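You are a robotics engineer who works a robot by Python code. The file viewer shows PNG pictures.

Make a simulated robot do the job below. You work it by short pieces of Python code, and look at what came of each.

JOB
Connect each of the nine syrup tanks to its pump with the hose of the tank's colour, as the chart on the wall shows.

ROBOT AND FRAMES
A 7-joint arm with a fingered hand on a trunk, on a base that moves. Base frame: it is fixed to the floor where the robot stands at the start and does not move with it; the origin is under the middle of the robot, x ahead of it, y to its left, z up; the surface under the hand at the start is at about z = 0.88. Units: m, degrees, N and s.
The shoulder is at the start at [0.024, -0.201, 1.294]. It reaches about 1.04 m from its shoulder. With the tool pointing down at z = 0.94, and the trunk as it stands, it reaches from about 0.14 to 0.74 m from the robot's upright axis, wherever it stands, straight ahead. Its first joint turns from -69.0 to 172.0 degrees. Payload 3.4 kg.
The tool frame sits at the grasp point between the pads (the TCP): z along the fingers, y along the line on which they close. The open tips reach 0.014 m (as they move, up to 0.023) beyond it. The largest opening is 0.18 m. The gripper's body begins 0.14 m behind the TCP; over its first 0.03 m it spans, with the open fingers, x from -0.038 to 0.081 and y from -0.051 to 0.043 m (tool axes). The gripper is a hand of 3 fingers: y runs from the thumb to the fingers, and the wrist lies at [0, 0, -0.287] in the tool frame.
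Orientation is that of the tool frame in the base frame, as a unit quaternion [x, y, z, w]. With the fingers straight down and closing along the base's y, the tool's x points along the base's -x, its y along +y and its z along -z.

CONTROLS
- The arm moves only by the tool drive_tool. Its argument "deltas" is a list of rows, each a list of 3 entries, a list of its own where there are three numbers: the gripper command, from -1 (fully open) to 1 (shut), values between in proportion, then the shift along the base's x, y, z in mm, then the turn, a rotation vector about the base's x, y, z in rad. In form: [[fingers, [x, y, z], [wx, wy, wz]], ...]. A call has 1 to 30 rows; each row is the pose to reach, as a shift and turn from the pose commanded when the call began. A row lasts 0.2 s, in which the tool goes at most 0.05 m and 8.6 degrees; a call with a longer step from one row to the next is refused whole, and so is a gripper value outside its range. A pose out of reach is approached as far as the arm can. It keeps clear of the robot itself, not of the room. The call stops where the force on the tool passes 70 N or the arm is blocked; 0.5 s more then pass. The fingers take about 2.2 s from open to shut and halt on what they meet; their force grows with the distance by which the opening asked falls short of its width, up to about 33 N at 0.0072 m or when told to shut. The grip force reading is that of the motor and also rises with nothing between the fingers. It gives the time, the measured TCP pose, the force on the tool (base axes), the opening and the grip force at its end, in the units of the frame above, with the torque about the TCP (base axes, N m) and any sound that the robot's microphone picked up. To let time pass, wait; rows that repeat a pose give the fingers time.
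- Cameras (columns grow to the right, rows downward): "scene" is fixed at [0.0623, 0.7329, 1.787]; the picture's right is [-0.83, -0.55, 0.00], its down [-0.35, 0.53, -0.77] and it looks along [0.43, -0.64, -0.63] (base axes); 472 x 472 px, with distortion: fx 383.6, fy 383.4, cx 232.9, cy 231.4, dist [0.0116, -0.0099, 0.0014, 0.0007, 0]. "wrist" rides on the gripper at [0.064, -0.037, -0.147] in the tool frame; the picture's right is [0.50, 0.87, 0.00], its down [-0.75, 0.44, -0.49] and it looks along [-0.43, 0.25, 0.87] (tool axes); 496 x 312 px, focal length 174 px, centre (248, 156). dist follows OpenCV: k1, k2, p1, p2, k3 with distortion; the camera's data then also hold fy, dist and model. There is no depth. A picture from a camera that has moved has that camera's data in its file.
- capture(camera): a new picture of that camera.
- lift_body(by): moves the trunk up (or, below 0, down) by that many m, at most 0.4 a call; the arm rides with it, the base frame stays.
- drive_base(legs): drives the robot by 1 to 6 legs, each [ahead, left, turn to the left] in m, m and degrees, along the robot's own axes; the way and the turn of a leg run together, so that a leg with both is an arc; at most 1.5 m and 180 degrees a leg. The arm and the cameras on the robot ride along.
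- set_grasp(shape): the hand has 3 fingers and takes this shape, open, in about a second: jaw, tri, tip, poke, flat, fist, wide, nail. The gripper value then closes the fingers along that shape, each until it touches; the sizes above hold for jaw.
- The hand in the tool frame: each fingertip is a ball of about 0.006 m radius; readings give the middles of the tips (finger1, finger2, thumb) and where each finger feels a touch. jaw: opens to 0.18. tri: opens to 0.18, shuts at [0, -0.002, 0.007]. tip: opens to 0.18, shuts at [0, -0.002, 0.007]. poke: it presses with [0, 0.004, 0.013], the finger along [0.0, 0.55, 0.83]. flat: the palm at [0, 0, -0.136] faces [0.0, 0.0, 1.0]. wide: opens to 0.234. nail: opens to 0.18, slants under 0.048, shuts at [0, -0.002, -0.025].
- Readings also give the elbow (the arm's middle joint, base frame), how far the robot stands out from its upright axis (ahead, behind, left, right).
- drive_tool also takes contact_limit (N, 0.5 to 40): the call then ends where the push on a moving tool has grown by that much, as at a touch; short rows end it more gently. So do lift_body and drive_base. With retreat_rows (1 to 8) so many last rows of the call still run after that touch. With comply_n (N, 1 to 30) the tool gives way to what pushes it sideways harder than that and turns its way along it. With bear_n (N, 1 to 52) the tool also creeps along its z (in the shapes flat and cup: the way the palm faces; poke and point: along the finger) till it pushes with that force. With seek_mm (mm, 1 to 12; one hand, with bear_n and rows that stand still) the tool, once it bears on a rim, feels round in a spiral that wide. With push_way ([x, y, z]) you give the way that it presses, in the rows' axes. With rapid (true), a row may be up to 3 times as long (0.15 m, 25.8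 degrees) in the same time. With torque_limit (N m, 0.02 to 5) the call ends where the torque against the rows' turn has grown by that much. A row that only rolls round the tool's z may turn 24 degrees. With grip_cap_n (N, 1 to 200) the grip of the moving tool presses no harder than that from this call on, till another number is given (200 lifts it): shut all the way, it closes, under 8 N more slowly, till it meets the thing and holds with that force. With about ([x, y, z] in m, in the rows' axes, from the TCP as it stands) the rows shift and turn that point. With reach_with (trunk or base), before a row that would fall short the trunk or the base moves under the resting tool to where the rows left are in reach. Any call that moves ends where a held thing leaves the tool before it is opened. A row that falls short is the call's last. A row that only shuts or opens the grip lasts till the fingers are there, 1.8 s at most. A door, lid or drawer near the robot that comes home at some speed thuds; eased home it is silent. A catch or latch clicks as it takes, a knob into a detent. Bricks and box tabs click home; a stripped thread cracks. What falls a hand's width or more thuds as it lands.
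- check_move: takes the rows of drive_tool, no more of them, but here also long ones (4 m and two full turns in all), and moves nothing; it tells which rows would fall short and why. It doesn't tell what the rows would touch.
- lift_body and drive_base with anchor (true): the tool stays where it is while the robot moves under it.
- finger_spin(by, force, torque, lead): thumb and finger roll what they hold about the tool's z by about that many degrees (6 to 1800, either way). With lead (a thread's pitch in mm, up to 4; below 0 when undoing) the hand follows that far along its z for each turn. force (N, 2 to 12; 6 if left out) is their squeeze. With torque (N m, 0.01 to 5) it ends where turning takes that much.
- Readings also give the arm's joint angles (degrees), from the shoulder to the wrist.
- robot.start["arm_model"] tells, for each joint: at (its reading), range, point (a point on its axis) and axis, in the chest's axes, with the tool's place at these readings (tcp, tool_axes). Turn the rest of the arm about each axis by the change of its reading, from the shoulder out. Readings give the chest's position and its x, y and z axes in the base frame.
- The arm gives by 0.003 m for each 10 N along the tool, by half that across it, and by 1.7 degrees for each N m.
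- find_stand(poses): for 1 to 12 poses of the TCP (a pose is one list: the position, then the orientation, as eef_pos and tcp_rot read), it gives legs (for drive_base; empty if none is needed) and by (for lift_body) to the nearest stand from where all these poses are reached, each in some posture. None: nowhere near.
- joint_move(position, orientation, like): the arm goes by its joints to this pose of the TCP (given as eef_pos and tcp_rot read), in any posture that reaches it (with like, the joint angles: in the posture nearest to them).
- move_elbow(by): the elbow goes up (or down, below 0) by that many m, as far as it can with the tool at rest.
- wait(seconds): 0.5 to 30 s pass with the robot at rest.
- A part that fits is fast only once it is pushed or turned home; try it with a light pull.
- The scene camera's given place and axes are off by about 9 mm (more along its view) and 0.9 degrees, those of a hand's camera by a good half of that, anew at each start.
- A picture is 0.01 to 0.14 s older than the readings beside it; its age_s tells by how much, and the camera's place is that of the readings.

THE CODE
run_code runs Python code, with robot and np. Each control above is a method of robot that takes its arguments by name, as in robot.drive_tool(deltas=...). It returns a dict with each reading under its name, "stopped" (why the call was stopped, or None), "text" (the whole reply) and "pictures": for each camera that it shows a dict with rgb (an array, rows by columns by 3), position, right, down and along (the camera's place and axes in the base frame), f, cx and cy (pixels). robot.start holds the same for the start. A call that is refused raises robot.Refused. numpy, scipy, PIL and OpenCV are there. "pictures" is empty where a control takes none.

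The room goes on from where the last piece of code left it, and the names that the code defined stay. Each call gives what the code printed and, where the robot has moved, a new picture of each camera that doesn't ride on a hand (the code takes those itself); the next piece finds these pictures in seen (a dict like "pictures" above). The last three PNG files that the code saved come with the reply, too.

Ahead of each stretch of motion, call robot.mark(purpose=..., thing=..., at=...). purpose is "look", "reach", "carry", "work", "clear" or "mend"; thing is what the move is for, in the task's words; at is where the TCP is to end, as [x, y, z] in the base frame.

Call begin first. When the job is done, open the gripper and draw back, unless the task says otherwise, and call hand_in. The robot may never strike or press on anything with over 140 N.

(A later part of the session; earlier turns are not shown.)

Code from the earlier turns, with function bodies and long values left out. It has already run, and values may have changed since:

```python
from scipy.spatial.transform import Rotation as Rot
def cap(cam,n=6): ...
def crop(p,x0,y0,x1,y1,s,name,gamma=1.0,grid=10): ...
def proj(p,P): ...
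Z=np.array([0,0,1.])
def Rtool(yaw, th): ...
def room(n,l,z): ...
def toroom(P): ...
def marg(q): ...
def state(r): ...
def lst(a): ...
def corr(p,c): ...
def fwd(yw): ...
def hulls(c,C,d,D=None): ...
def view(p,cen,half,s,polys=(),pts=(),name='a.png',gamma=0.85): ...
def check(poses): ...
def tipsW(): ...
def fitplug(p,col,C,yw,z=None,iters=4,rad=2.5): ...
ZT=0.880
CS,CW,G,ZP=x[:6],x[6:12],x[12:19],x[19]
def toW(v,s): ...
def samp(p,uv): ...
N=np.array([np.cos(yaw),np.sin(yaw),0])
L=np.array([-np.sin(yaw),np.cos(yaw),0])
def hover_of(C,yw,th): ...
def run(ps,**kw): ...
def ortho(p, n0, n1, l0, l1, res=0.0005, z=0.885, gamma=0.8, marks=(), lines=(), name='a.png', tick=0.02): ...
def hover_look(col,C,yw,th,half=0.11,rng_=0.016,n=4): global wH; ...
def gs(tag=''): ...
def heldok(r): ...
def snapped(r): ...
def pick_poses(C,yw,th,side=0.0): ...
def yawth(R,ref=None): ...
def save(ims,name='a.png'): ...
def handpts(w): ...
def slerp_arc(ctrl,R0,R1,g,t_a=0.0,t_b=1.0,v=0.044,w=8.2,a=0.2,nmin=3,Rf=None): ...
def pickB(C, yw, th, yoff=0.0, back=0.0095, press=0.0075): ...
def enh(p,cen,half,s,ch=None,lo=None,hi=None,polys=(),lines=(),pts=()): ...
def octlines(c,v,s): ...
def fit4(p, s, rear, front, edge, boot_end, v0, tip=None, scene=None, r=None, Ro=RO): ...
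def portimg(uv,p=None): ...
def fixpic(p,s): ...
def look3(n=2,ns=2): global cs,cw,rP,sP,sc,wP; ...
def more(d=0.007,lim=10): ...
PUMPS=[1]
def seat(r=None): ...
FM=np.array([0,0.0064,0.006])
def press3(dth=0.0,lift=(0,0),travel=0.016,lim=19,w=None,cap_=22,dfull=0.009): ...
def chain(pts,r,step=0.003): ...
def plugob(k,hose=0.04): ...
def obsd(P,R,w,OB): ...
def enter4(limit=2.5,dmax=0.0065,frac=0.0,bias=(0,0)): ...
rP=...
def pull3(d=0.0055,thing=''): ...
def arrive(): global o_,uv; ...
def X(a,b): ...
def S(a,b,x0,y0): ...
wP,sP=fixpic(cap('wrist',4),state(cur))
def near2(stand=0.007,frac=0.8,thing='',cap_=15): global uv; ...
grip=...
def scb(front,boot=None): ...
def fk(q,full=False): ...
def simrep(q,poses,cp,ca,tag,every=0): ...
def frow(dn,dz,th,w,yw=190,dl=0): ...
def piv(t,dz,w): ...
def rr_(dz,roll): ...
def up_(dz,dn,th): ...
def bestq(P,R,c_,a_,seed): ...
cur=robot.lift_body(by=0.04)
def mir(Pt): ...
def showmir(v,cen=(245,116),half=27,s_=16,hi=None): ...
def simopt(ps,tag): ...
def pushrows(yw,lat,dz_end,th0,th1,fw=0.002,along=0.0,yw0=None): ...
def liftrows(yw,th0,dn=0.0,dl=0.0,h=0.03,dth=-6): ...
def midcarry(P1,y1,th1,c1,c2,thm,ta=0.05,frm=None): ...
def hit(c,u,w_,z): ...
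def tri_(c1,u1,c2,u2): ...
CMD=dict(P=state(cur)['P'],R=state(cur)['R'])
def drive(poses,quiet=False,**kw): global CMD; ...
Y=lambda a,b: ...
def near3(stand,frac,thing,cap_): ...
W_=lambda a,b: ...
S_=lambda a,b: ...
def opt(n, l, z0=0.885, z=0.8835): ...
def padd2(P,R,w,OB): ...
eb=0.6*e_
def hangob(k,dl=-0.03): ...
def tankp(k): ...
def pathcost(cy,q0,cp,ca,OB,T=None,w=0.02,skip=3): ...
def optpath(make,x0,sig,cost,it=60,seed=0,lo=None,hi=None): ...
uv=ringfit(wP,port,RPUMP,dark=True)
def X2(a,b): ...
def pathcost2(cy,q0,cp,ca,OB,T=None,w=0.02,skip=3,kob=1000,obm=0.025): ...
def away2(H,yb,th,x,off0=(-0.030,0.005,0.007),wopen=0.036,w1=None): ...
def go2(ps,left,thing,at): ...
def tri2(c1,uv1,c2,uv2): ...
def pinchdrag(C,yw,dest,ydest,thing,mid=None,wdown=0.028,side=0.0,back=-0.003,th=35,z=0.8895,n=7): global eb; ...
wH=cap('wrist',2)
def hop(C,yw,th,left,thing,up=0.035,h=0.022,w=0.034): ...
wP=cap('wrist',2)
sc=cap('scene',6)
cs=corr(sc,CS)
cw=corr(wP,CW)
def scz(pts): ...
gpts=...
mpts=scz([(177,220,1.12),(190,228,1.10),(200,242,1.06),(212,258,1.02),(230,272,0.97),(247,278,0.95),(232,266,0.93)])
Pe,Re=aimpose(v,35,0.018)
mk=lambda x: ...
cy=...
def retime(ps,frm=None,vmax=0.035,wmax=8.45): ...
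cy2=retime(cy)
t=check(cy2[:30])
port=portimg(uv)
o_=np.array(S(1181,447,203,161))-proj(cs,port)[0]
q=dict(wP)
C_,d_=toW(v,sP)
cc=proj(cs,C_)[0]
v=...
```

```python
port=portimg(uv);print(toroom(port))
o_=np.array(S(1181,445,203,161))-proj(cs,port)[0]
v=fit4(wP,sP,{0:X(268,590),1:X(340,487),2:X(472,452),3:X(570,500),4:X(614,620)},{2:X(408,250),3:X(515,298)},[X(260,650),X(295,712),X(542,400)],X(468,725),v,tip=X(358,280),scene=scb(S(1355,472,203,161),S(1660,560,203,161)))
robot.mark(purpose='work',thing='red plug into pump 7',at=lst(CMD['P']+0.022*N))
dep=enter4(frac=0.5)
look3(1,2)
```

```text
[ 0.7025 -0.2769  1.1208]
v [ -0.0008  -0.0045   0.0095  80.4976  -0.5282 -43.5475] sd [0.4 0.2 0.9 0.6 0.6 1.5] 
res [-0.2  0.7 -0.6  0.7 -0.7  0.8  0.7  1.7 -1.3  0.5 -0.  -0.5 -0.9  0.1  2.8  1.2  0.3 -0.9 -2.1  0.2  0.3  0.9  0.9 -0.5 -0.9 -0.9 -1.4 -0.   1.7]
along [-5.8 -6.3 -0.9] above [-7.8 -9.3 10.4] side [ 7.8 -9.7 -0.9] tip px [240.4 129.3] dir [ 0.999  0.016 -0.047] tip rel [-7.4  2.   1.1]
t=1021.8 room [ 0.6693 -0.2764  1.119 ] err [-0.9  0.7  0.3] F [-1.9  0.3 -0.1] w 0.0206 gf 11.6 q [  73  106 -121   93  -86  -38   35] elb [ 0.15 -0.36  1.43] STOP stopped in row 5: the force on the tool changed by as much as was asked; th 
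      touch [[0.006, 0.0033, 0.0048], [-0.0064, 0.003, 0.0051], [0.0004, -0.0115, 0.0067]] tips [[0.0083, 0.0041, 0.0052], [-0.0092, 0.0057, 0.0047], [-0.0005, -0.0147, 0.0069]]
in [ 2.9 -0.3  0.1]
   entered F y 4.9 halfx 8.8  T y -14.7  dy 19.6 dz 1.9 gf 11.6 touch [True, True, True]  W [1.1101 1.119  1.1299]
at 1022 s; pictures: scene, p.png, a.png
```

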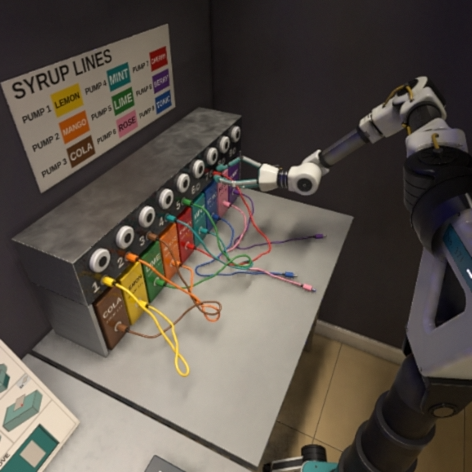

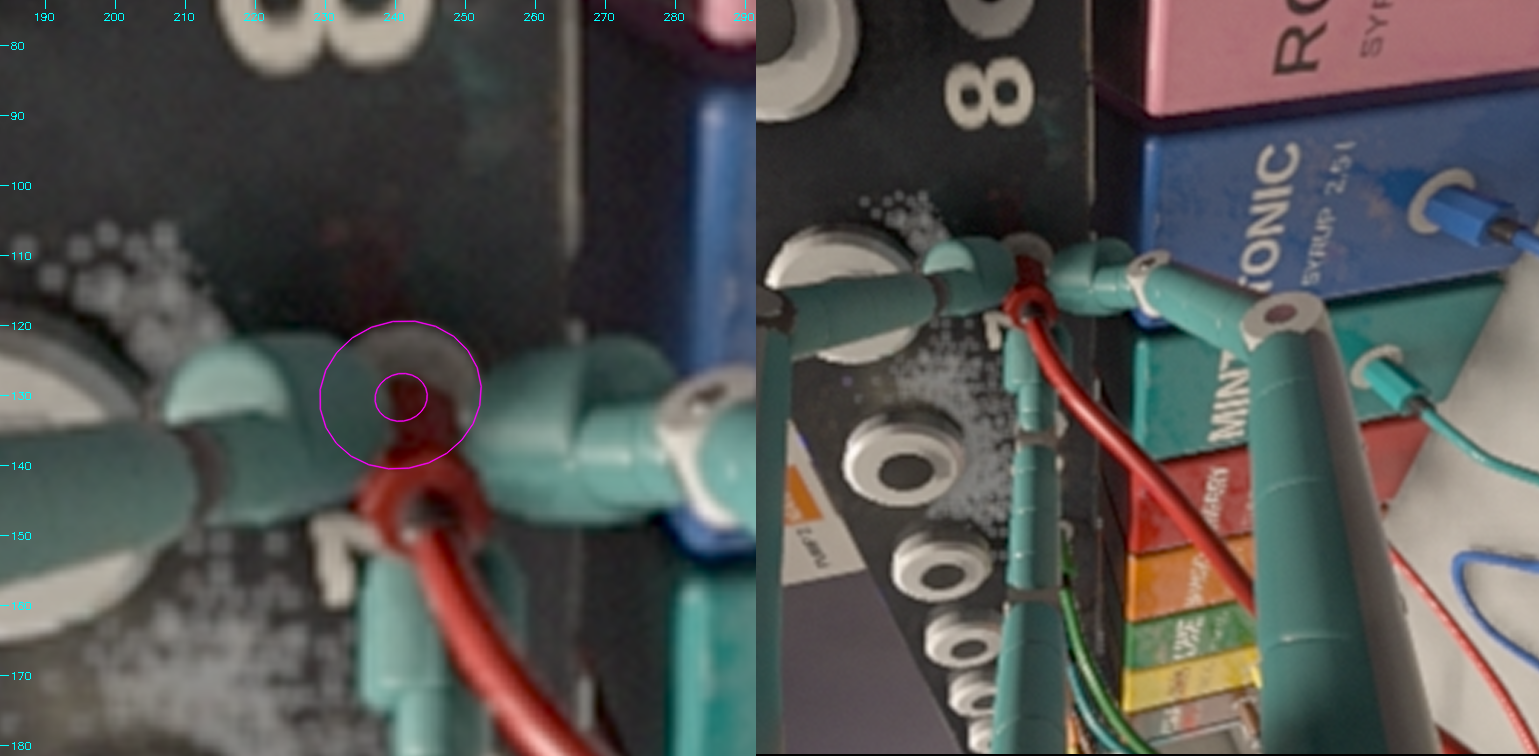

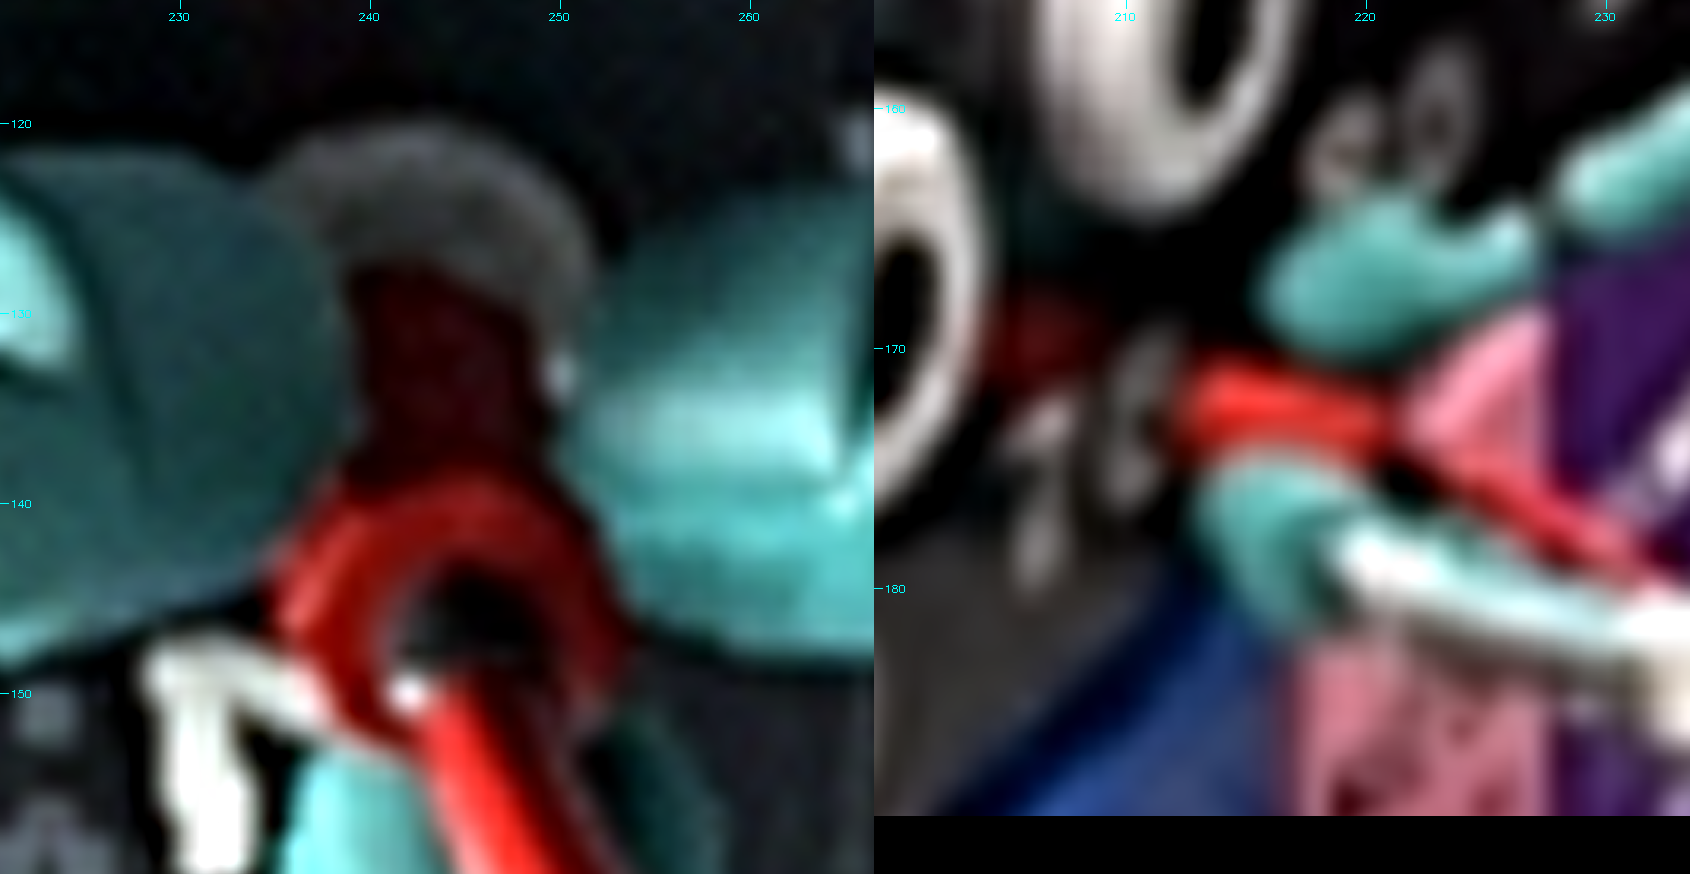

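```python
robot.mark(purpose='work',thing='red plug pressed into pump 7',at=lst(CMD['P']+0.010*N))
r=press3(dth=0,lift=(0,0),travel=0.021,lim=21,w=0.004,cap_=19);sn=snapped(r)
if not sn and r.get('touch') and all(u is not None for u in r['touch']):
    r=more();sn=snapped(r)
if sn: pull3(d=0.0065,thing='red plug in pump 7');gs('pulled')
look3(1,2);print(sn)
```

```text
clear [[0.0161, 0.0182], [0.0138, 0.0168], [0.0108, 0.0152], [0.0078, 0.0136], [0.0048, 0.0122]]
t=1024.0 room [ 0.6826 -0.2756  1.1185] err [-8.6  1.5 -0.2] F [-16.6   1.5  -1.1] w 0.0212 gf 19.5 q [  73  104 -120   91  -86  -37   36] elb [ 0.16 -0.36  1.42]  HEARD snap
      touch [[0.0055, 0.003, 0.0049], [-0.0061, 0.0039, 0.0043], [-0.0005, -0.0109, 0.005]] tips [[0.0081, 0.006, 0.0049], [-0.0074, 0.0063, 0.004], [0.0003, -0.0143, 0.0059]]
fingers went [13.3  0.8 -0.5] snap
   pressed F y 6.2 halfx 7.8  T y -14.3  dy 20.5 dz 1.5 gf 19.5 touch [True, True, True]  W [1.1082 1.1171 1.1287]
pull: F [ 4.4  0.7 -0.7] went back mm 2.0 None None
   pulled F y 4.8 halfx 8.3  T y -14.6  dy 19.4 dz 0.7 gf 19.2 touch [True, True, True]  W [1.1106 1.1189 1.1308]
True
at 1025 s; pictures: scene, p.png, a.png
```

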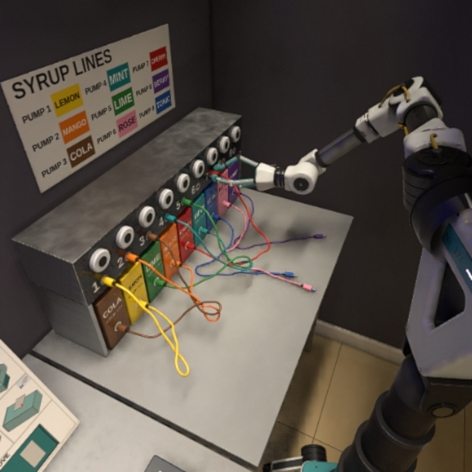

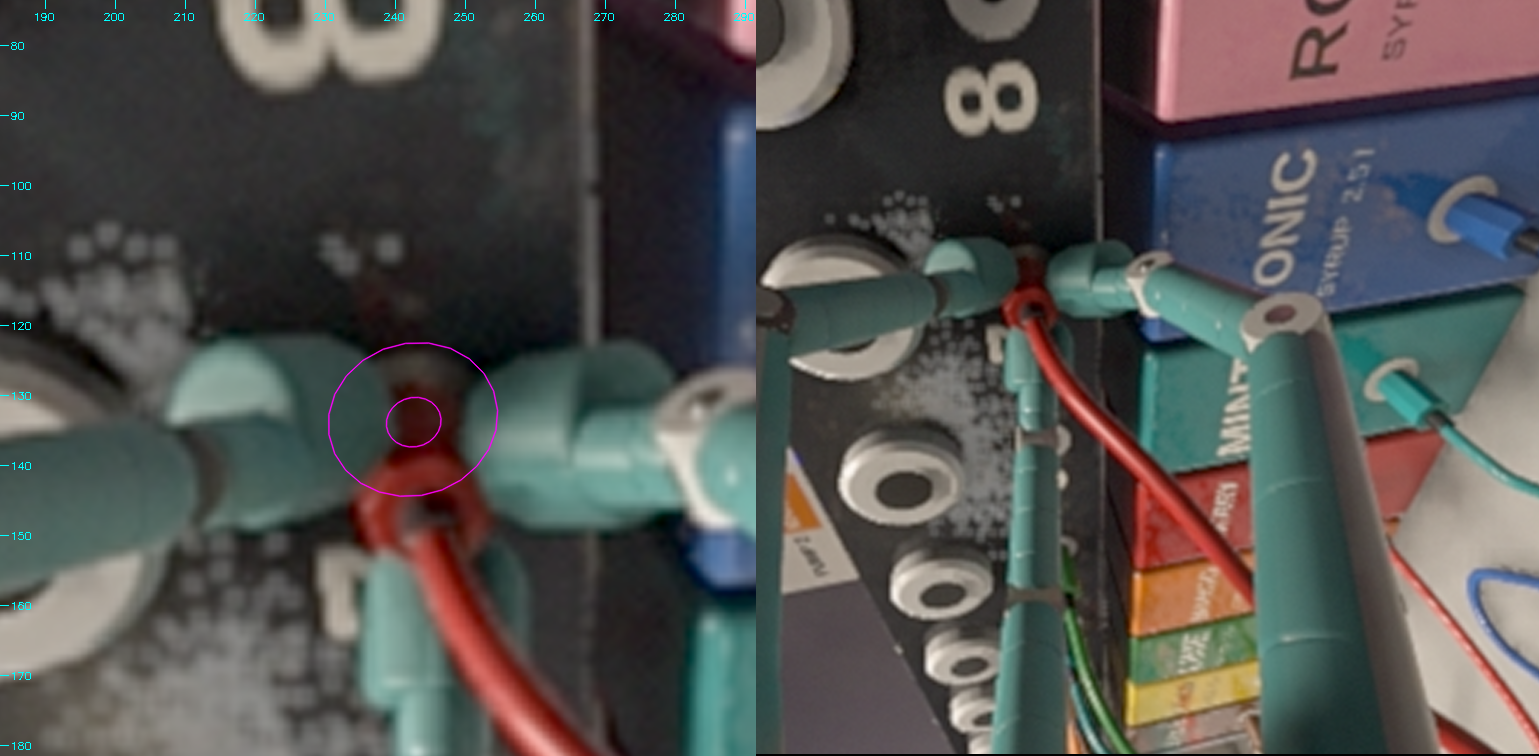

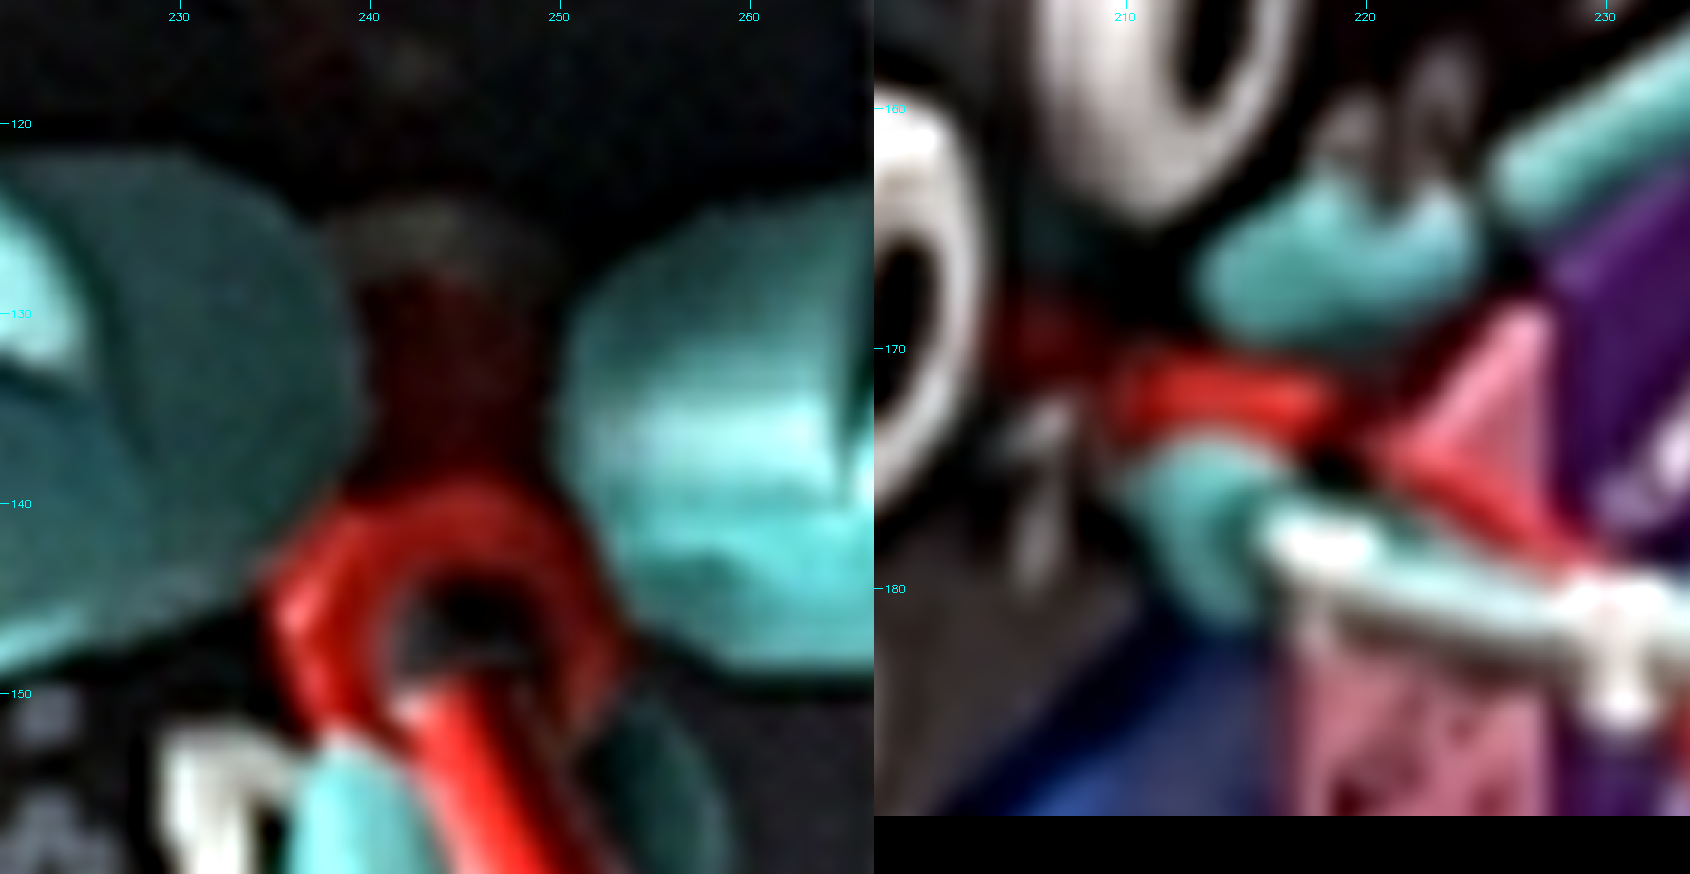

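```python
PUMPS.append(7)
sc=cap('scene',6);cs=corr(sc,CS)
save([crop(sc,175,155,345,310,8,None,0.8,grid=10)],'a.png')
a=fitplug(sc,'v',room(0.333,-0.398,0.888),215);print(toroom(a[0]),a[1:3])
YE=np.degrees(np.arctan2(-L[1],-L[0]))%360;print(YE)
UP=(Z-N)/np.sqrt(2);RT=(-N-Z)/np.sqrt(2)
def Rr(th,dy=0,rho=45): return Rot.from_rotvec(-L*np.radians(rho)).as_matrix()@Rtool(YE+dy,th)
s=state(cur)
for l0 in(-0.50,-0.45,-0.40,-0.35):
  for th in(51,61):
    R=Rr(th);P=room(0.247,l0,0.88)-R@FM
    q_,e=bestq(P,R,s['cp'],s['ca'],np.array([60,90,-100,110,60,-90,0.]))
    print(l0,th,q_.round(0),'m %.0f e %.3f'%(marg(q_),e),'elb',toroom(s['cp']+s['ca']@fk(q_,True)[2][3]).round(2),'wrist',toroom(P-0.287*R[:,2]).round(2))
```

```text
[ 0.3309 -0.3934  0.8881] (np.float64(214.41920793399882), 10)
278.7509388773137
-0.5 51 [-20.  85. -90. 102. -16. -85.  69.] m 30 e 0.000 elb [ 0.2  -0.34  1.36] wrist [ 0.11 -0.28  1.01]
-0.5 61 [-17.  81. -87. 102.  -5. -92.  62.] m 23 e 0.000 elb [ 0.2  -0.34  1.33] wrist [ 0.14 -0.25  0.98]
-0.45 51 [-19.  83. -88. 108. -15. -92.  64.] m 23 e 0.000 elb [ 0.2  -0.34  1.35] wrist [ 0.11 -0.23  1.01]
-0.45 61 [-15.  78. -86. 107.  -5. -99.  59.] m 16 e 0.000 elb [ 0.19 -0.33  1.32] wrist [ 0.14 -0.2   0.98]
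-0.4 51 [-19.  80. -86. 113. -15. -98.  60.] m 17 e 0.000 elb [ 0.19 -0.34  1.33] wrist [ 0.11 -0.18  1.01]
-0.4 61 [ -15.   75.  -84.  111.   -5. -106.   55.] m 9 e 0.000 elb [ 0.19 -0.33  1.29] wrist [ 0.14 -0.15  0.98]
-0.35 51 [ -21.   76.  -80.  116.  -15. -105.   54.] m 10 e 0.000 elb [ 0.18 -0.33  1.3 ] wrist [ 0.11 -0.13  1.01]
-0.35 61 [ -15.   71.  -81.  114.   -6. -113.   51.] m 2 e 0.000 elb [ 0.18 -0.32  1.27] wrist [ 0.14 -0.1   0.98]
at 1025 s; pictures: a.png
```

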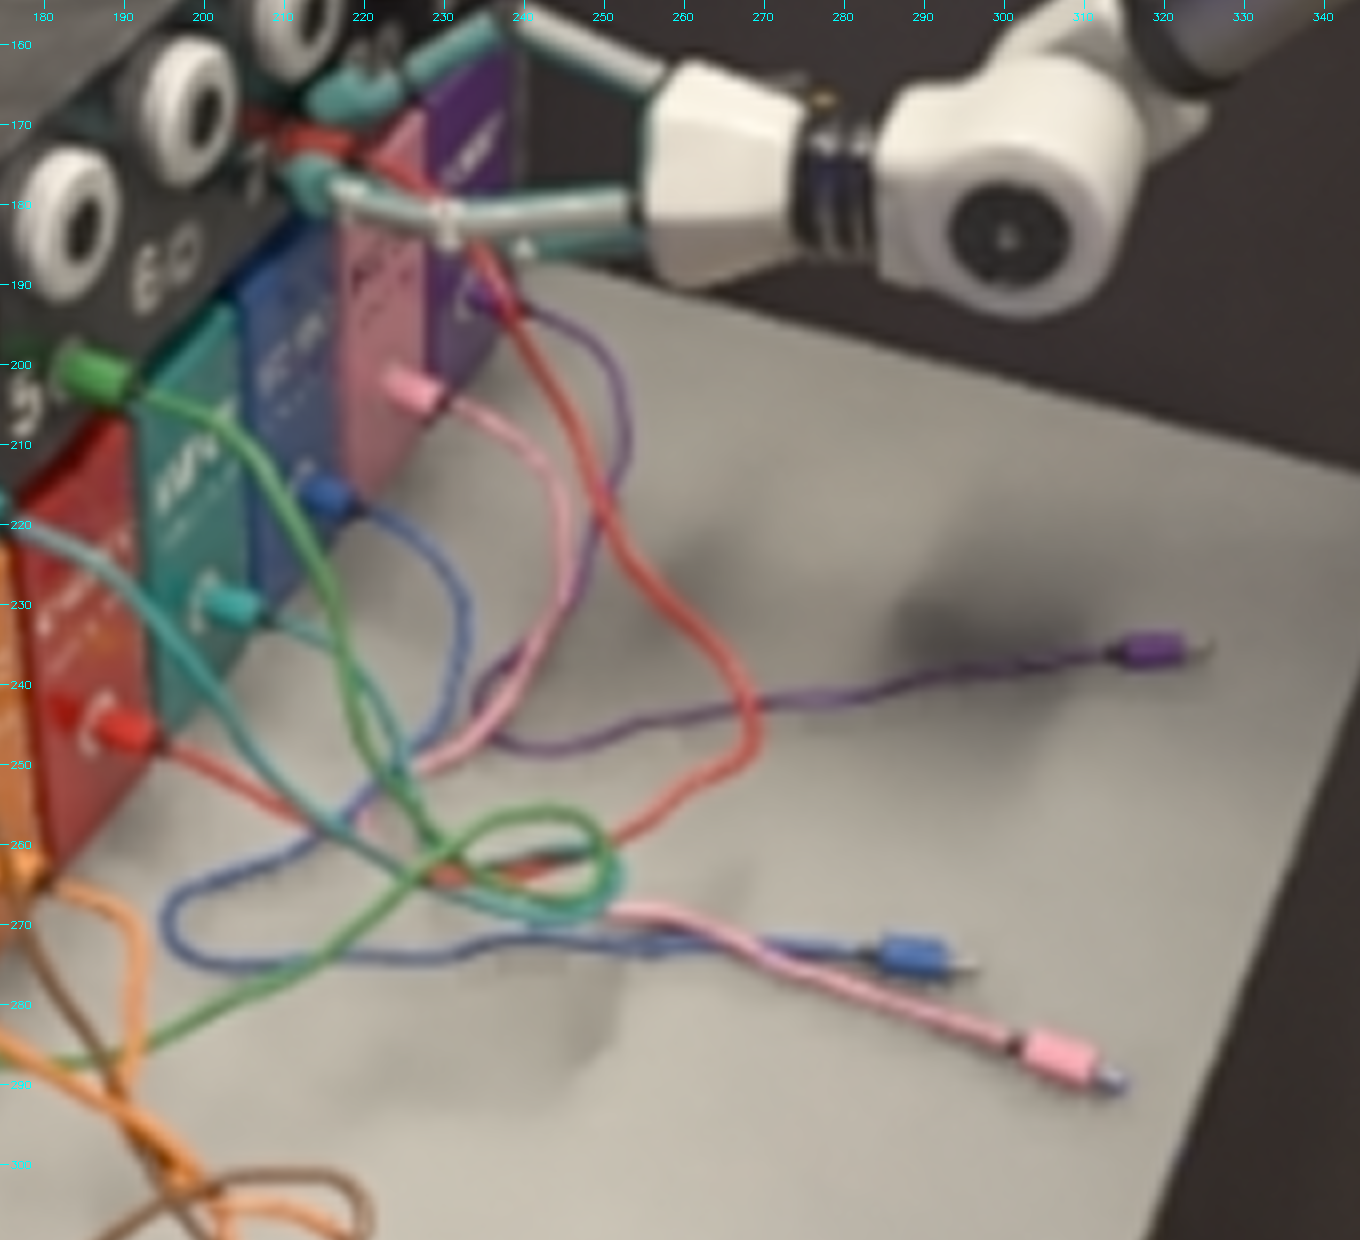

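```python
rpts=scz([(222,174,1.12),(234,185,1.095),(243,200,1.055),(252,222,1.0),(266,237,0.96),(269,246,0.945),(252,259,0.94),(232,265,0.94),(212,256,0.94)])
print([toroom(p).round(2).tolist() for p in rpts])
OBh=np.vstack([plugob(5,0.02),chain(mpts,0.008,0.008),chain(gpts,0.008,0.008),chain(rpts[1:],0.006,0.008)])
Cv=room(0.333,-0.397,0.888);H,RH=hover_of(Cv,212,42);H=H-0.010*Z+0.006*fwd(212)
print('pick gap',[round(obsd(*pick_poses(Cv,yw_,th_),0.03,OBh),3) for yw_,th_ in((214,45),(210,45),(214,42))])
s=state(cur)
mk=lambda x:away2(H,212,43,x,off0=(-0.030,-0.005,0.007),w1=0.042)
LO2=[-0.25,-0.12,0.0,-0.1,-0.15,0.05,20,8,0.05,0.42];HI2=[-0.03,0.02,0.15,0.3,0.1,0.3,70,55,0.38,0.8]
ps,xa=optpath(mk,[-0.08,-0.04,0.05,0.10,-0.03,0.15,45,28,0.26,0.58],[0.03]*6+[5,5,0.05,0.05],lambda p:pathcost2(p[3:],s['q'],s['cp'],s['ca'],OBh,None,w=0.04,skip=5,obm=0.02),it=80,lo=LO2,hi=HI2)
ps2=ps[:1]+retime(ps[1:],frm=ps[0]);print(len(ps),len(ps2),check(ps2[:30])[:100])
print([(toroom(P).round(2).tolist(),np.round(yawth(R,280)).tolist()) for P,R,g in ps2[::3]])
```

```text
[[0.67, -0.29, 1.12], [0.62, -0.28, 1.1], [0.58, -0.26, 1.06], [0.53, -0.23, 1.0], [0.47, -0.23, 0.96], [0.45, -0.21, 0.94], [0.48, -0.13, 0.94], [0.53, -0.08, 0.94], [0.6, -0.09, 0.94]]
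pick gap [np.float64(0.021), np.float64(0.024), np.float64(0.036)]
[-0.053, -0.003, 0.068, 0.083, -0.015, 0.064, 49.321, 37.608, 0.235, 0.549] 4.51 {'n': 25, 'err': np.float64(0.0), 'mg': 15, 'cl': array([0.067, 0.05 , 0.05 , 0.237]), 'ob': np.float64(0.02), 'ez': np.float64(1.37), 'ln': np.float64(0.4), 'dT': 0, 'q': array([-14.,  85., -26.,  89.,  85., -93.,  -0.]), 'iob': 7}
28 26 every row is in reach
fingertips at the last pose, as now bent (base frame): [[0.397, -0.326, 0.923]
[([0.68, -0.28, 1.12], [368.0, 80.0]), ([0.65, -0.28, 1.13], [364.0, 75.0]), ([0.61, -0.29, 1.14], [347.0, 54.0]), ([0.57, -0.31, 1.12], [328.0, 44.0]), ([0.52, -0.34, 1.09], [305.0, 41.0]), ([0.47, -0.36, 1.04], [281.0, 38.0]), ([0.42, -0.38, 1.0], [256.0, 38.0]), ([0.38, -0.39, 0.96], [232.0, 40.0]), ([0.35, -0.39, 0.93], [214.0, 43.0])]
at 1025 s; pictures: scene
```

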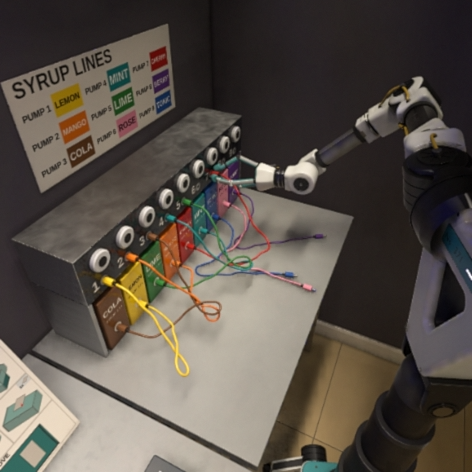

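```python
simrep(s['q'],ps2,s['cp'],s['ca'],'away',every=4)
robot.mark(purpose='clear',thing='red plug in pump 7',at=lst(ps2[3][0]));r=drive(ps2[:1],quiet=True)
robot.mark(purpose='reach',thing='free plug of the violet hose',at=lst(Cv));r=drive(ps2[1:])
a=hover_look('v',Cv,214,45)
save([ortho(wH,0.20,0.45,-0.62,-0.25,res=0.0004,z=0.880,name=None,tick=0.01),crop(wH,0,0,496,312,2,None,0.8,grid=0)],'b.png')
```

```text
away end [-11.  86. -30.  89.  85. -92.  -0.] elb [ 0.24 -0.33  1.37] minmarg 14 maxerr 0.000 minelbz 1.37 maxstep 21
[[  67.  103. -116.   90.  -86.  -39.   38.]
 [  52.  114.  -99.  103.  -76.  -24.   26.]
 [   3.  127.  -66.  123.   -5.  -31.  -18.]
 [ -13.  126.  -47.  129.   39.  -53.  -25.]
 [ -14.  113.  -40.  121.   62.  -67.  -19.]
 [ -16.  100.  -33.  107.   77.  -78.   -8.]
 [ -12.   87.  -29.   90.   85.  -92.   -1.]]
t=1032.8 room [ 0.3464 -0.3908  0.9294] err [ 0.4  0.6 -0.1] F [ 0.  -0.4 -0.3] w 0.0412 gf 0.0 q [  0  88 -43  90  88 -91   1] elb [ 0.24 -0.32  1.39]  
(array([ 0.3884, -0.3413,  0.8881]), np.float64(219.63456477003925), 35) [ 0.332  -0.3964  0.8881]
at 1033 s; pictures: scene, a.png, b.png
```

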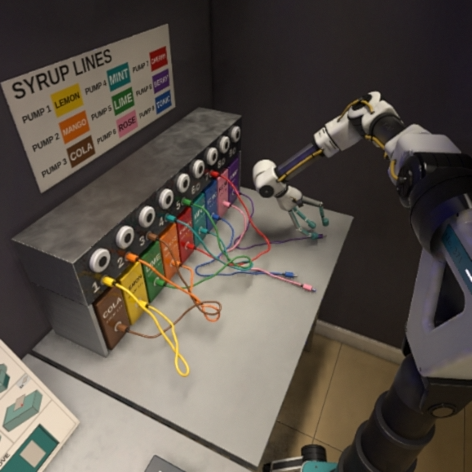

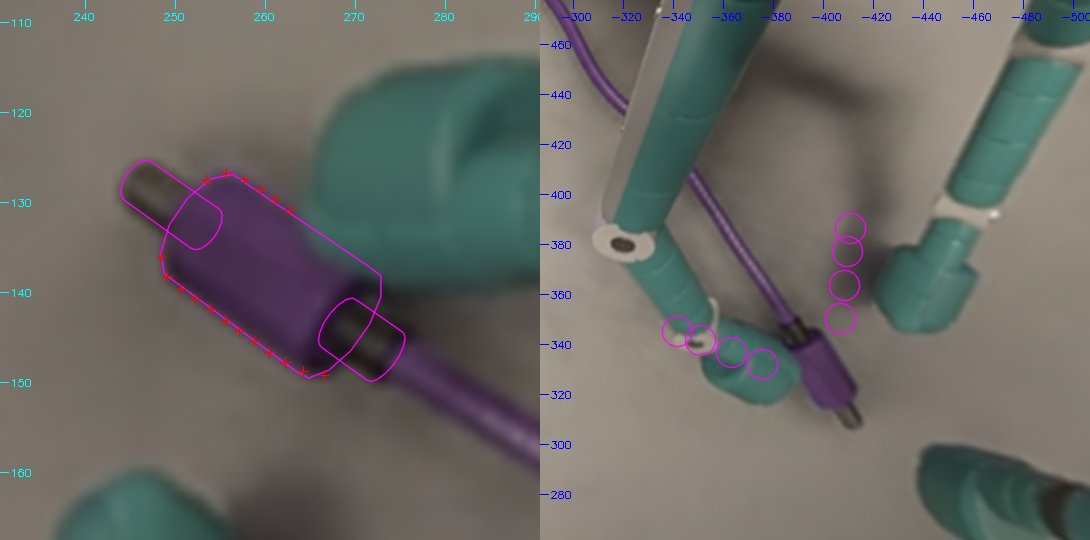

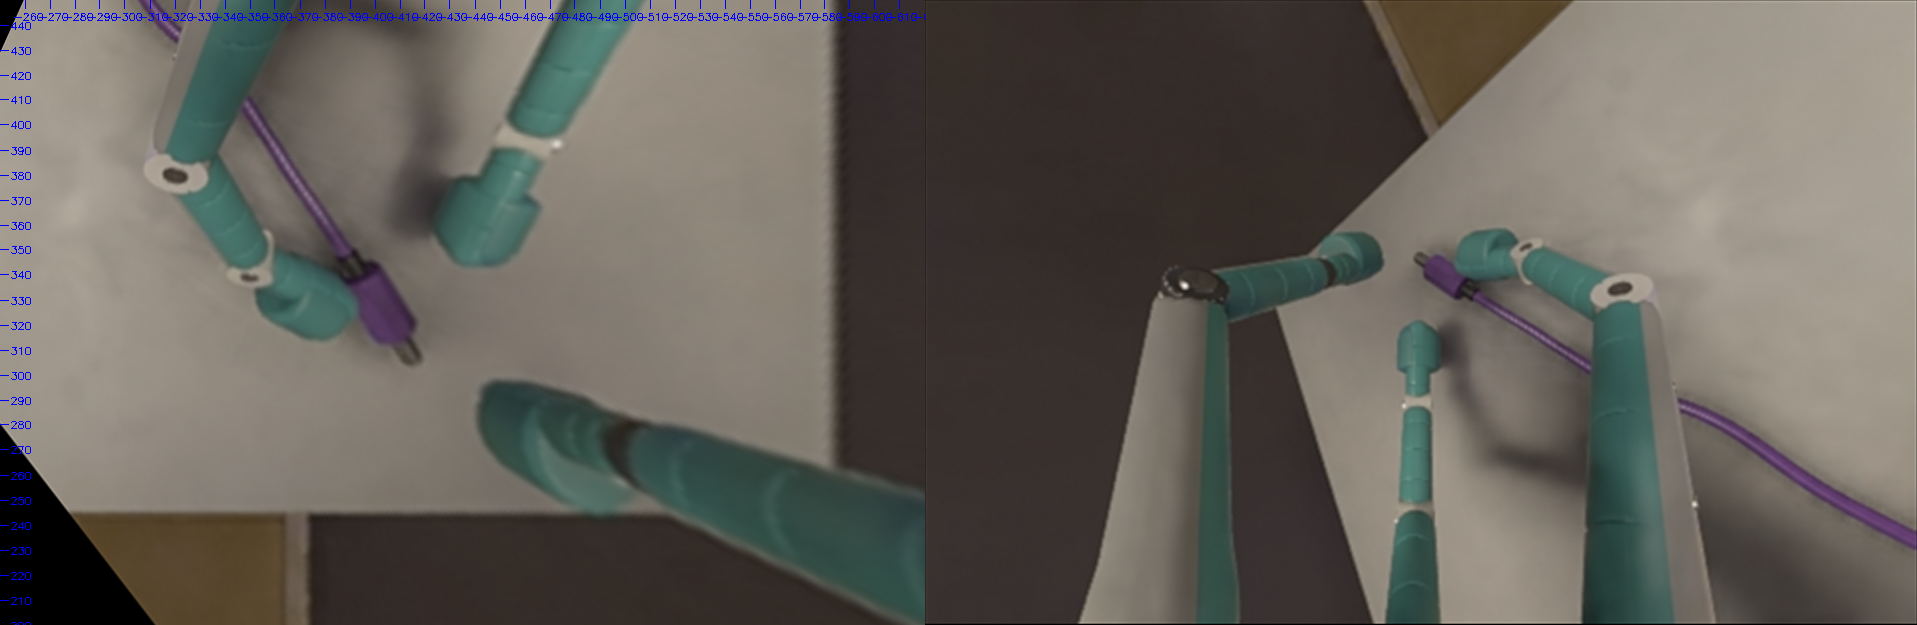

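```python
Cv,yv=a[0],a[1];cwH=corr(wH,CW)
def edge_n(p,ls,n0=0.245):
    c=corr(p,CW);out=[]
    for l in ls:
        ns=np.arange(n0-0.010,n0+0.010,0.0002);vv=samp(p,proj(c,np.array([room(n,l,0.880) for n in ns]))).mean(1);lo,hi=vv[:15].mean(),vv[-15:].mean()
        k=np.where((vv[:-1]<(lo+hi)/2)&(vv[1:]>=(lo+hi)/2))[0];out.append(round(ns[k[0]],4) if len(k) and hi-lo>15 else None)
    return out
print(edge_n(wH,np.arange(-0.29,-0.48,-0.02)),ZT)
NE=0.2448
def rpose(l0,h,th,dy=0,lat=0,rho=45):
    R=Rr(th,dy,rho);return room(NE,l0,0.880)+h*UP+lat*RT-R@FM,R
def pick_ridge(C,yw,l0,thing,th=45,yoff=1,back=0.008,h=0.0135,dy=0,dry=False):
    global eb
    e_=state(cur)['P']-CMD['P'];e_[2]=0;eb=0.6*e_
    app,clo=pickB(np.r_[C[:2],0.888]-eb,yw,th,yoff=yoff,back=back);P0,R0,g=clo[-1]
    P1,R1=rpose(l0,h,51,dy)
    hp=slerp_arc([P0,P0+0.035*Z+0.1*(P1-P0),P1+0.03*UP+0.015*Z+0.01*L,P1],R0,R1,g,0.12,0.9,v=0.03,w=7,a=0.2,nmin=6)
    t=check(app+clo+hp) if len(app+clo+hp)<=30 else check(app[-1:]+clo[-1:]+hp);print(len(app),len(hp),t.split('\nfingertips')[0][:200])
    s=state(cur);simrep(s['q'],app+hp,s['cp'],s['ca'],'ridge',every=4)
    Hh,rad=handpts(0.018);gp=[]
    for P,R,_ in hp[2:]:
        Q=toroom(Hh@R.T+P);dn=NE-Q[:,0];dz=Q[:,2]-0.88;gp.append((np.hypot(np.maximum(dn,0),np.maximum(dz,0))+np.minimum(np.maximum(dn,dz),0)-rad).min())
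    print('table gap',np.round(np.array(gp)*1e3))
    if dry or 'every row' not in t: return hp
    robot.mark(purpose='reach',thing=thing,at=lst(clo[-1][0]))
    r=drive(app+clo,grip_cap_n=7.5);gs('closed');sz=seat();print('contact z',sz)
    if not r['stopped'] and heldok(r) and r['grip_force']>4 and sz[:2].mean()<1.8:
        robot.mark(purpose='carry',thing=thing+", rested on the table's edge to deepen the grip",at=lst(P1))
        r=drive(hp+[hp[-1]]);gs('at edge')
    else: print('NOT WELL HELD')
    ridgepic()
def ridgepic():
    global wP,sP,rP,cw
    wP,sP=fixpic(cap('wrist',2),state(cur));rP=cur;cw=corr(wP,CW);q=dict(wP);q['rgb']=255*(wP['rgb']/255)**0.55
    T=tipsW()-room(NE,0,0.88);print('tips: along l',(T@L).round(4),'up',(T@UP*1e3).round(1),'right',(T@RT*1e3).round(1));l0=T[0]@L
    ln=[tuple(proj(cw,np.array([room(NE,l0+0.08,0.88),room(NE,l0-0.12,0.88)])))]
    save([enh(q,(245,138),23,19),enh(q,(250,150),72,6,lines=ln)],'a.png')
hp=pick_ridge(Cv,yv-1,-0.47,'free plug of the violet hose',dry=True)
```

```text
[np.float64(0.245), np.float64(0.2452), np.float64(0.2452), np.float64(0.245), np.float64(0.2456), np.float64(0.2448), np.float64(0.2448), np.float64(0.2448), np.float64(0.2448), np.float64(0.244)] 0.88
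5 17 every row is in reach
ridge end [-22.  85. -89. 107. -16. -90.  67.] elb [ 0.2  -0.34  1.36] minmarg 21 maxerr 0.000 minelbz 1.35 maxstep 13
[[  1.  87. -44.  90.  86. -91.  -0.]
 [  3.  84. -48.  91.  79. -90.  -1.]
 [  2.  89. -53.  98.  77. -84.   3.]
 [-10. 102. -68. 122.  39. -67.  34.]
 [-20.  94. -85. 119.  -4. -81.  62.]
 [-22.  85. -89. 108. -16. -90.  67.]]
table gap [ 4.  9. 13. 16. 18. 19. 19. 18. 16. 16. 16. 15. 13. 11. 11.]
at 1033 s; pictures: scene
```

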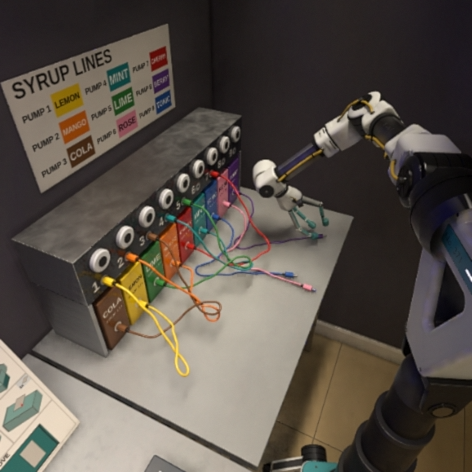

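```python
pick_ridge(Cv,yv-1,-0.47,'free plug of the violet hose')
```

```text
5 17 every row is in reach
ridge end [-22.  85. -89. 107. -16. -90.  67.] elb [ 0.2  -0.34  1.36] minmarg 21 maxerr 0.000 minelbz 1.35 maxstep 13
[[  1.  87. -44.  90.  86. -91.  -0.]
 [  3.  84. -48.  91.  79. -90.  -1.]
 [  2.  89. -53.  98.  77. -84.   3.]
 [-10. 102. -68. 122.  39. -67.  34.]
 [-20.  94. -85. 119.  -4. -81.  62.]
 [-22.  85. -89. 108. -16. -90.  67.]]
table gap [ 4.  9. 13. 16. 18. 19. 19. 18. 16. 16. 16. 15. 13. 11. 11.]
t=1035.4 room [ 0.3373 -0.3933  0.8953] err [-0.4  0.1  3.1] F [-0.3 -0.6  3.5] w 0.0239 gf 7.7 q [  0  83 -44  90  78 -92  -1] elb [ 0.24 -0.32  1.35]  
      touch [[0.0088, 0.005, 0.0049], [-0.0079, 0.0051, 0.0054], [-0.0001, -0.0111, 0.0078]] tips [[0.0129, 0.0049, 0.0055], [-0.012, 0.0053, 0.0046], [0.0004, -0.0141, 0.0055]]
   closed F y 5.1 halfx 12.4  T y -14.1  dy 19.2 dz 0.5 gf 7.7 touch [True, True, True]  W [0.888  0.8883 0.9015]
contact z [ 0.3 -0.1  9.8]
t=1039.9 room [ 0.2291 -0.4672  0.897 ] err [0.  2.2 1.3] F [ 0.3 -0.4  0.3] w 0.0196 gf 7.3 q [-28  85 -82 109 -16 -91  67] elb [ 0.2  -0.34  1.37]  
      touch [[0.0077, 0.0061, 0.0063], [-0.0081, 0.0064, 0.005], [0.0, -0.0086, 0.0103]] tips [[0.0118, 0.006, 0.0066], [-0.0126, 0.0063, 0.0064], [0.0001, -0.0125, 0.0065]]
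   at edge F y 6.2 halfx 12.2  T y -12.5  dy 18.6 dz 0.0 gf 7.3 touch [True, True, True]  W [0.8824 0.8995 0.9009]
tips: along l [-0.4685 -0.4684 -0.4801] up [14.4 14.2 28.8] right [ 10.9 -13.5  -0.7]
at 1040 s; pictures: scene, a.png
```

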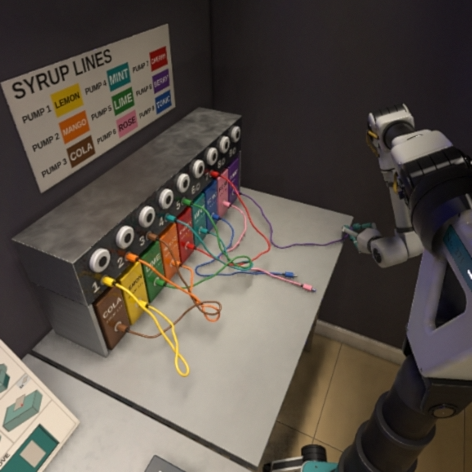

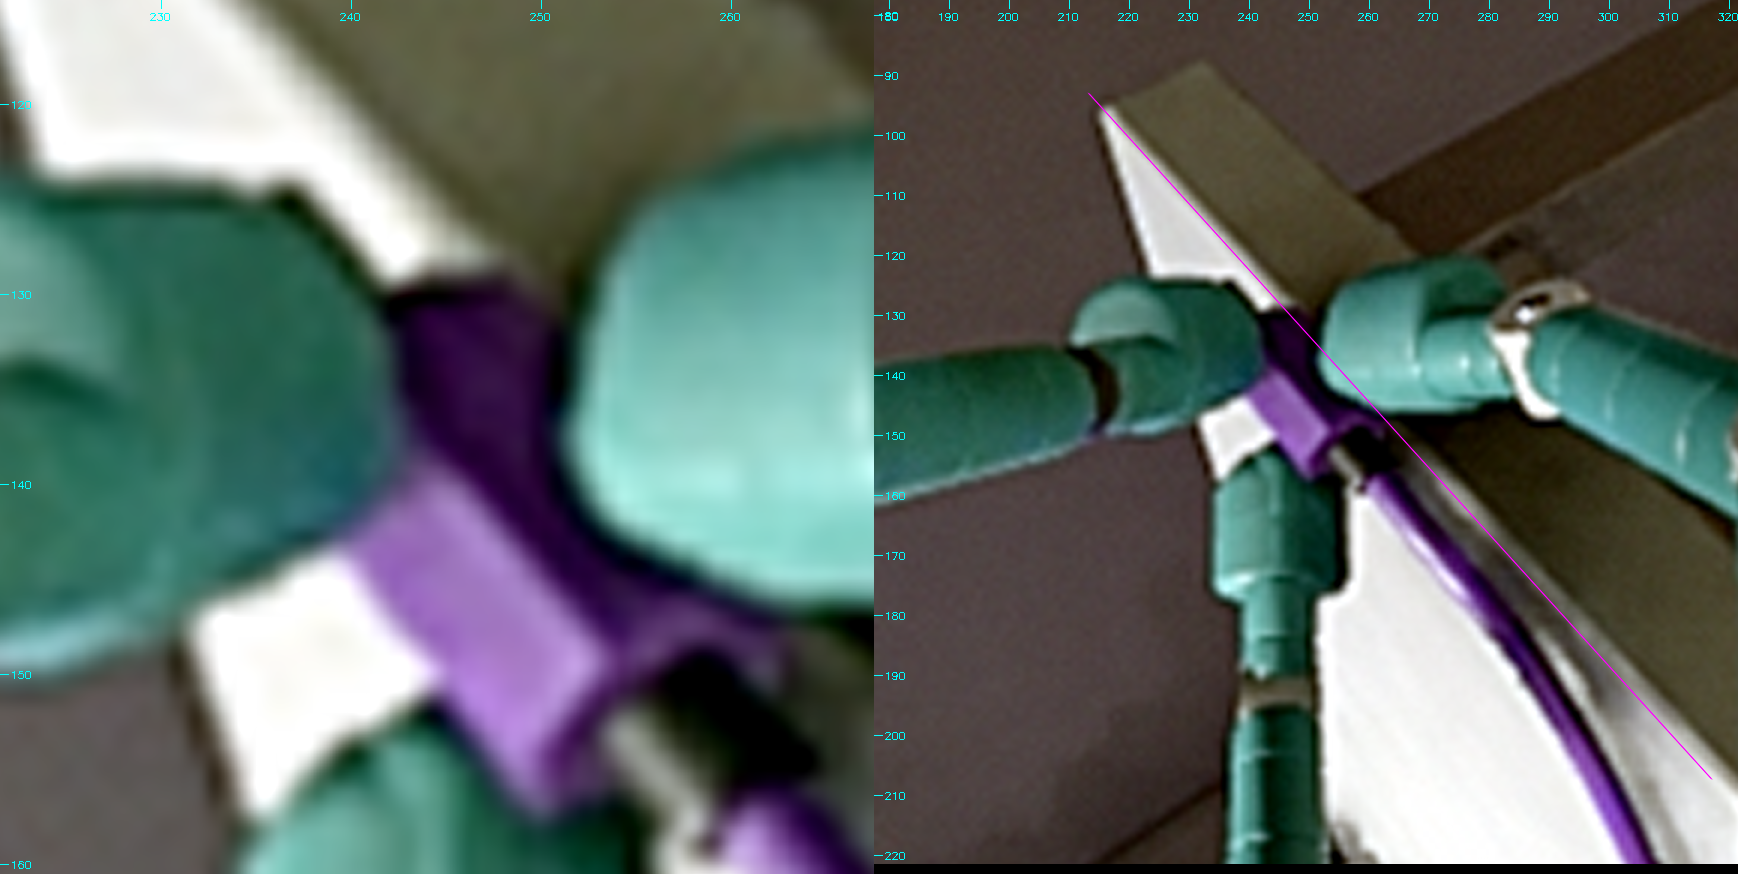

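```python
v=fit4(wP,sP,{0:X(540,818),1:X(612,665),2:X(700,612),3:X(795,650)},{2:X(405,290),3:X(500,270)},[X(350,565),X(440,690),X(540,310)],X(770,850),np.array([0,-0.002,0.008,62,0,0]))
C_,d_=toW(v,sP);T=C_-room(NE,0,0.88);print('plug up %.1f right %.1f l %.4f  dir up %.2f right %.2f'%(T@UP*1e3,T@RT*1e3,T@L,d_@UP,d_@RT))
w4=cap('wrist',4);q=dict(w4);q['rgb']=255*(w4['rgb']/255)**0.7
ln=[tuple(proj(cw,np.array([room(NE,-0.40,0.88),room(NE,-0.60,0.88)])))]
save([enh(q,(245,140),23,19,lines=octlines(cw,v,sP),polys=hulls(cw,C_,d_)[1:]),view(q,(228,105),22,20,name=None,gamma=1.0)],'a.png')
for l in(-0.55,-0.53,-0.51,-0.40,-0.39):
    ts=np.arange(-0.005,0.0051,0.001);pr=0.87*RT-0.49*UP
    print(l,samp(w4,proj(cw,np.array([room(NE,l,0.88)+t*pr for t in ts]))).mean(1).round())
```

```text
v [ -0.0001   0.0025   0.0086  40.9905   5.7062 -47.5469] sd [0.5 0.3 1.3 1.9 1.2 2.9] 
res [-0.1 -2.9 -1.   4.1  0.8  1.5 -1.  -4.5  2.2 -0.2  0.5  1.3 -1.   0.   1.  -0.6 -1.1 -1.1 -0.7  0.2 -0.9]
along [-2.8 -5.6  9.8] above [-0.8 -0.8 11.4] side [ 11.1 -13.2  -2. ] tip px [235.  126.3] dir [-0.202 -0.978  0.049] tip rel [-473.1 -220.5 -227.6]
plug up 15.6 right -1.3 l -0.4720  dir up 0.18 right 0.11
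-0.55 [146. 145. 145. 146. 144. 132. 105.  78.  61.  53.  53.]
-0.53 [146. 147. 148. 148. 145. 133. 112.  85.  62.  51.  50.]
-0.51 [ 37.  61. 109. 141. 144. 133. 109.  79.  58.  46.  46.]
-0.4 [117. 129. 132. 121. 115. 115. 107.  85.  65.  51.  49.]
-0.39 [156. 160. 159. 153. 150. 149. 138. 111.  82.  56.  53.]
at 1043 s; pictures: a.png
```

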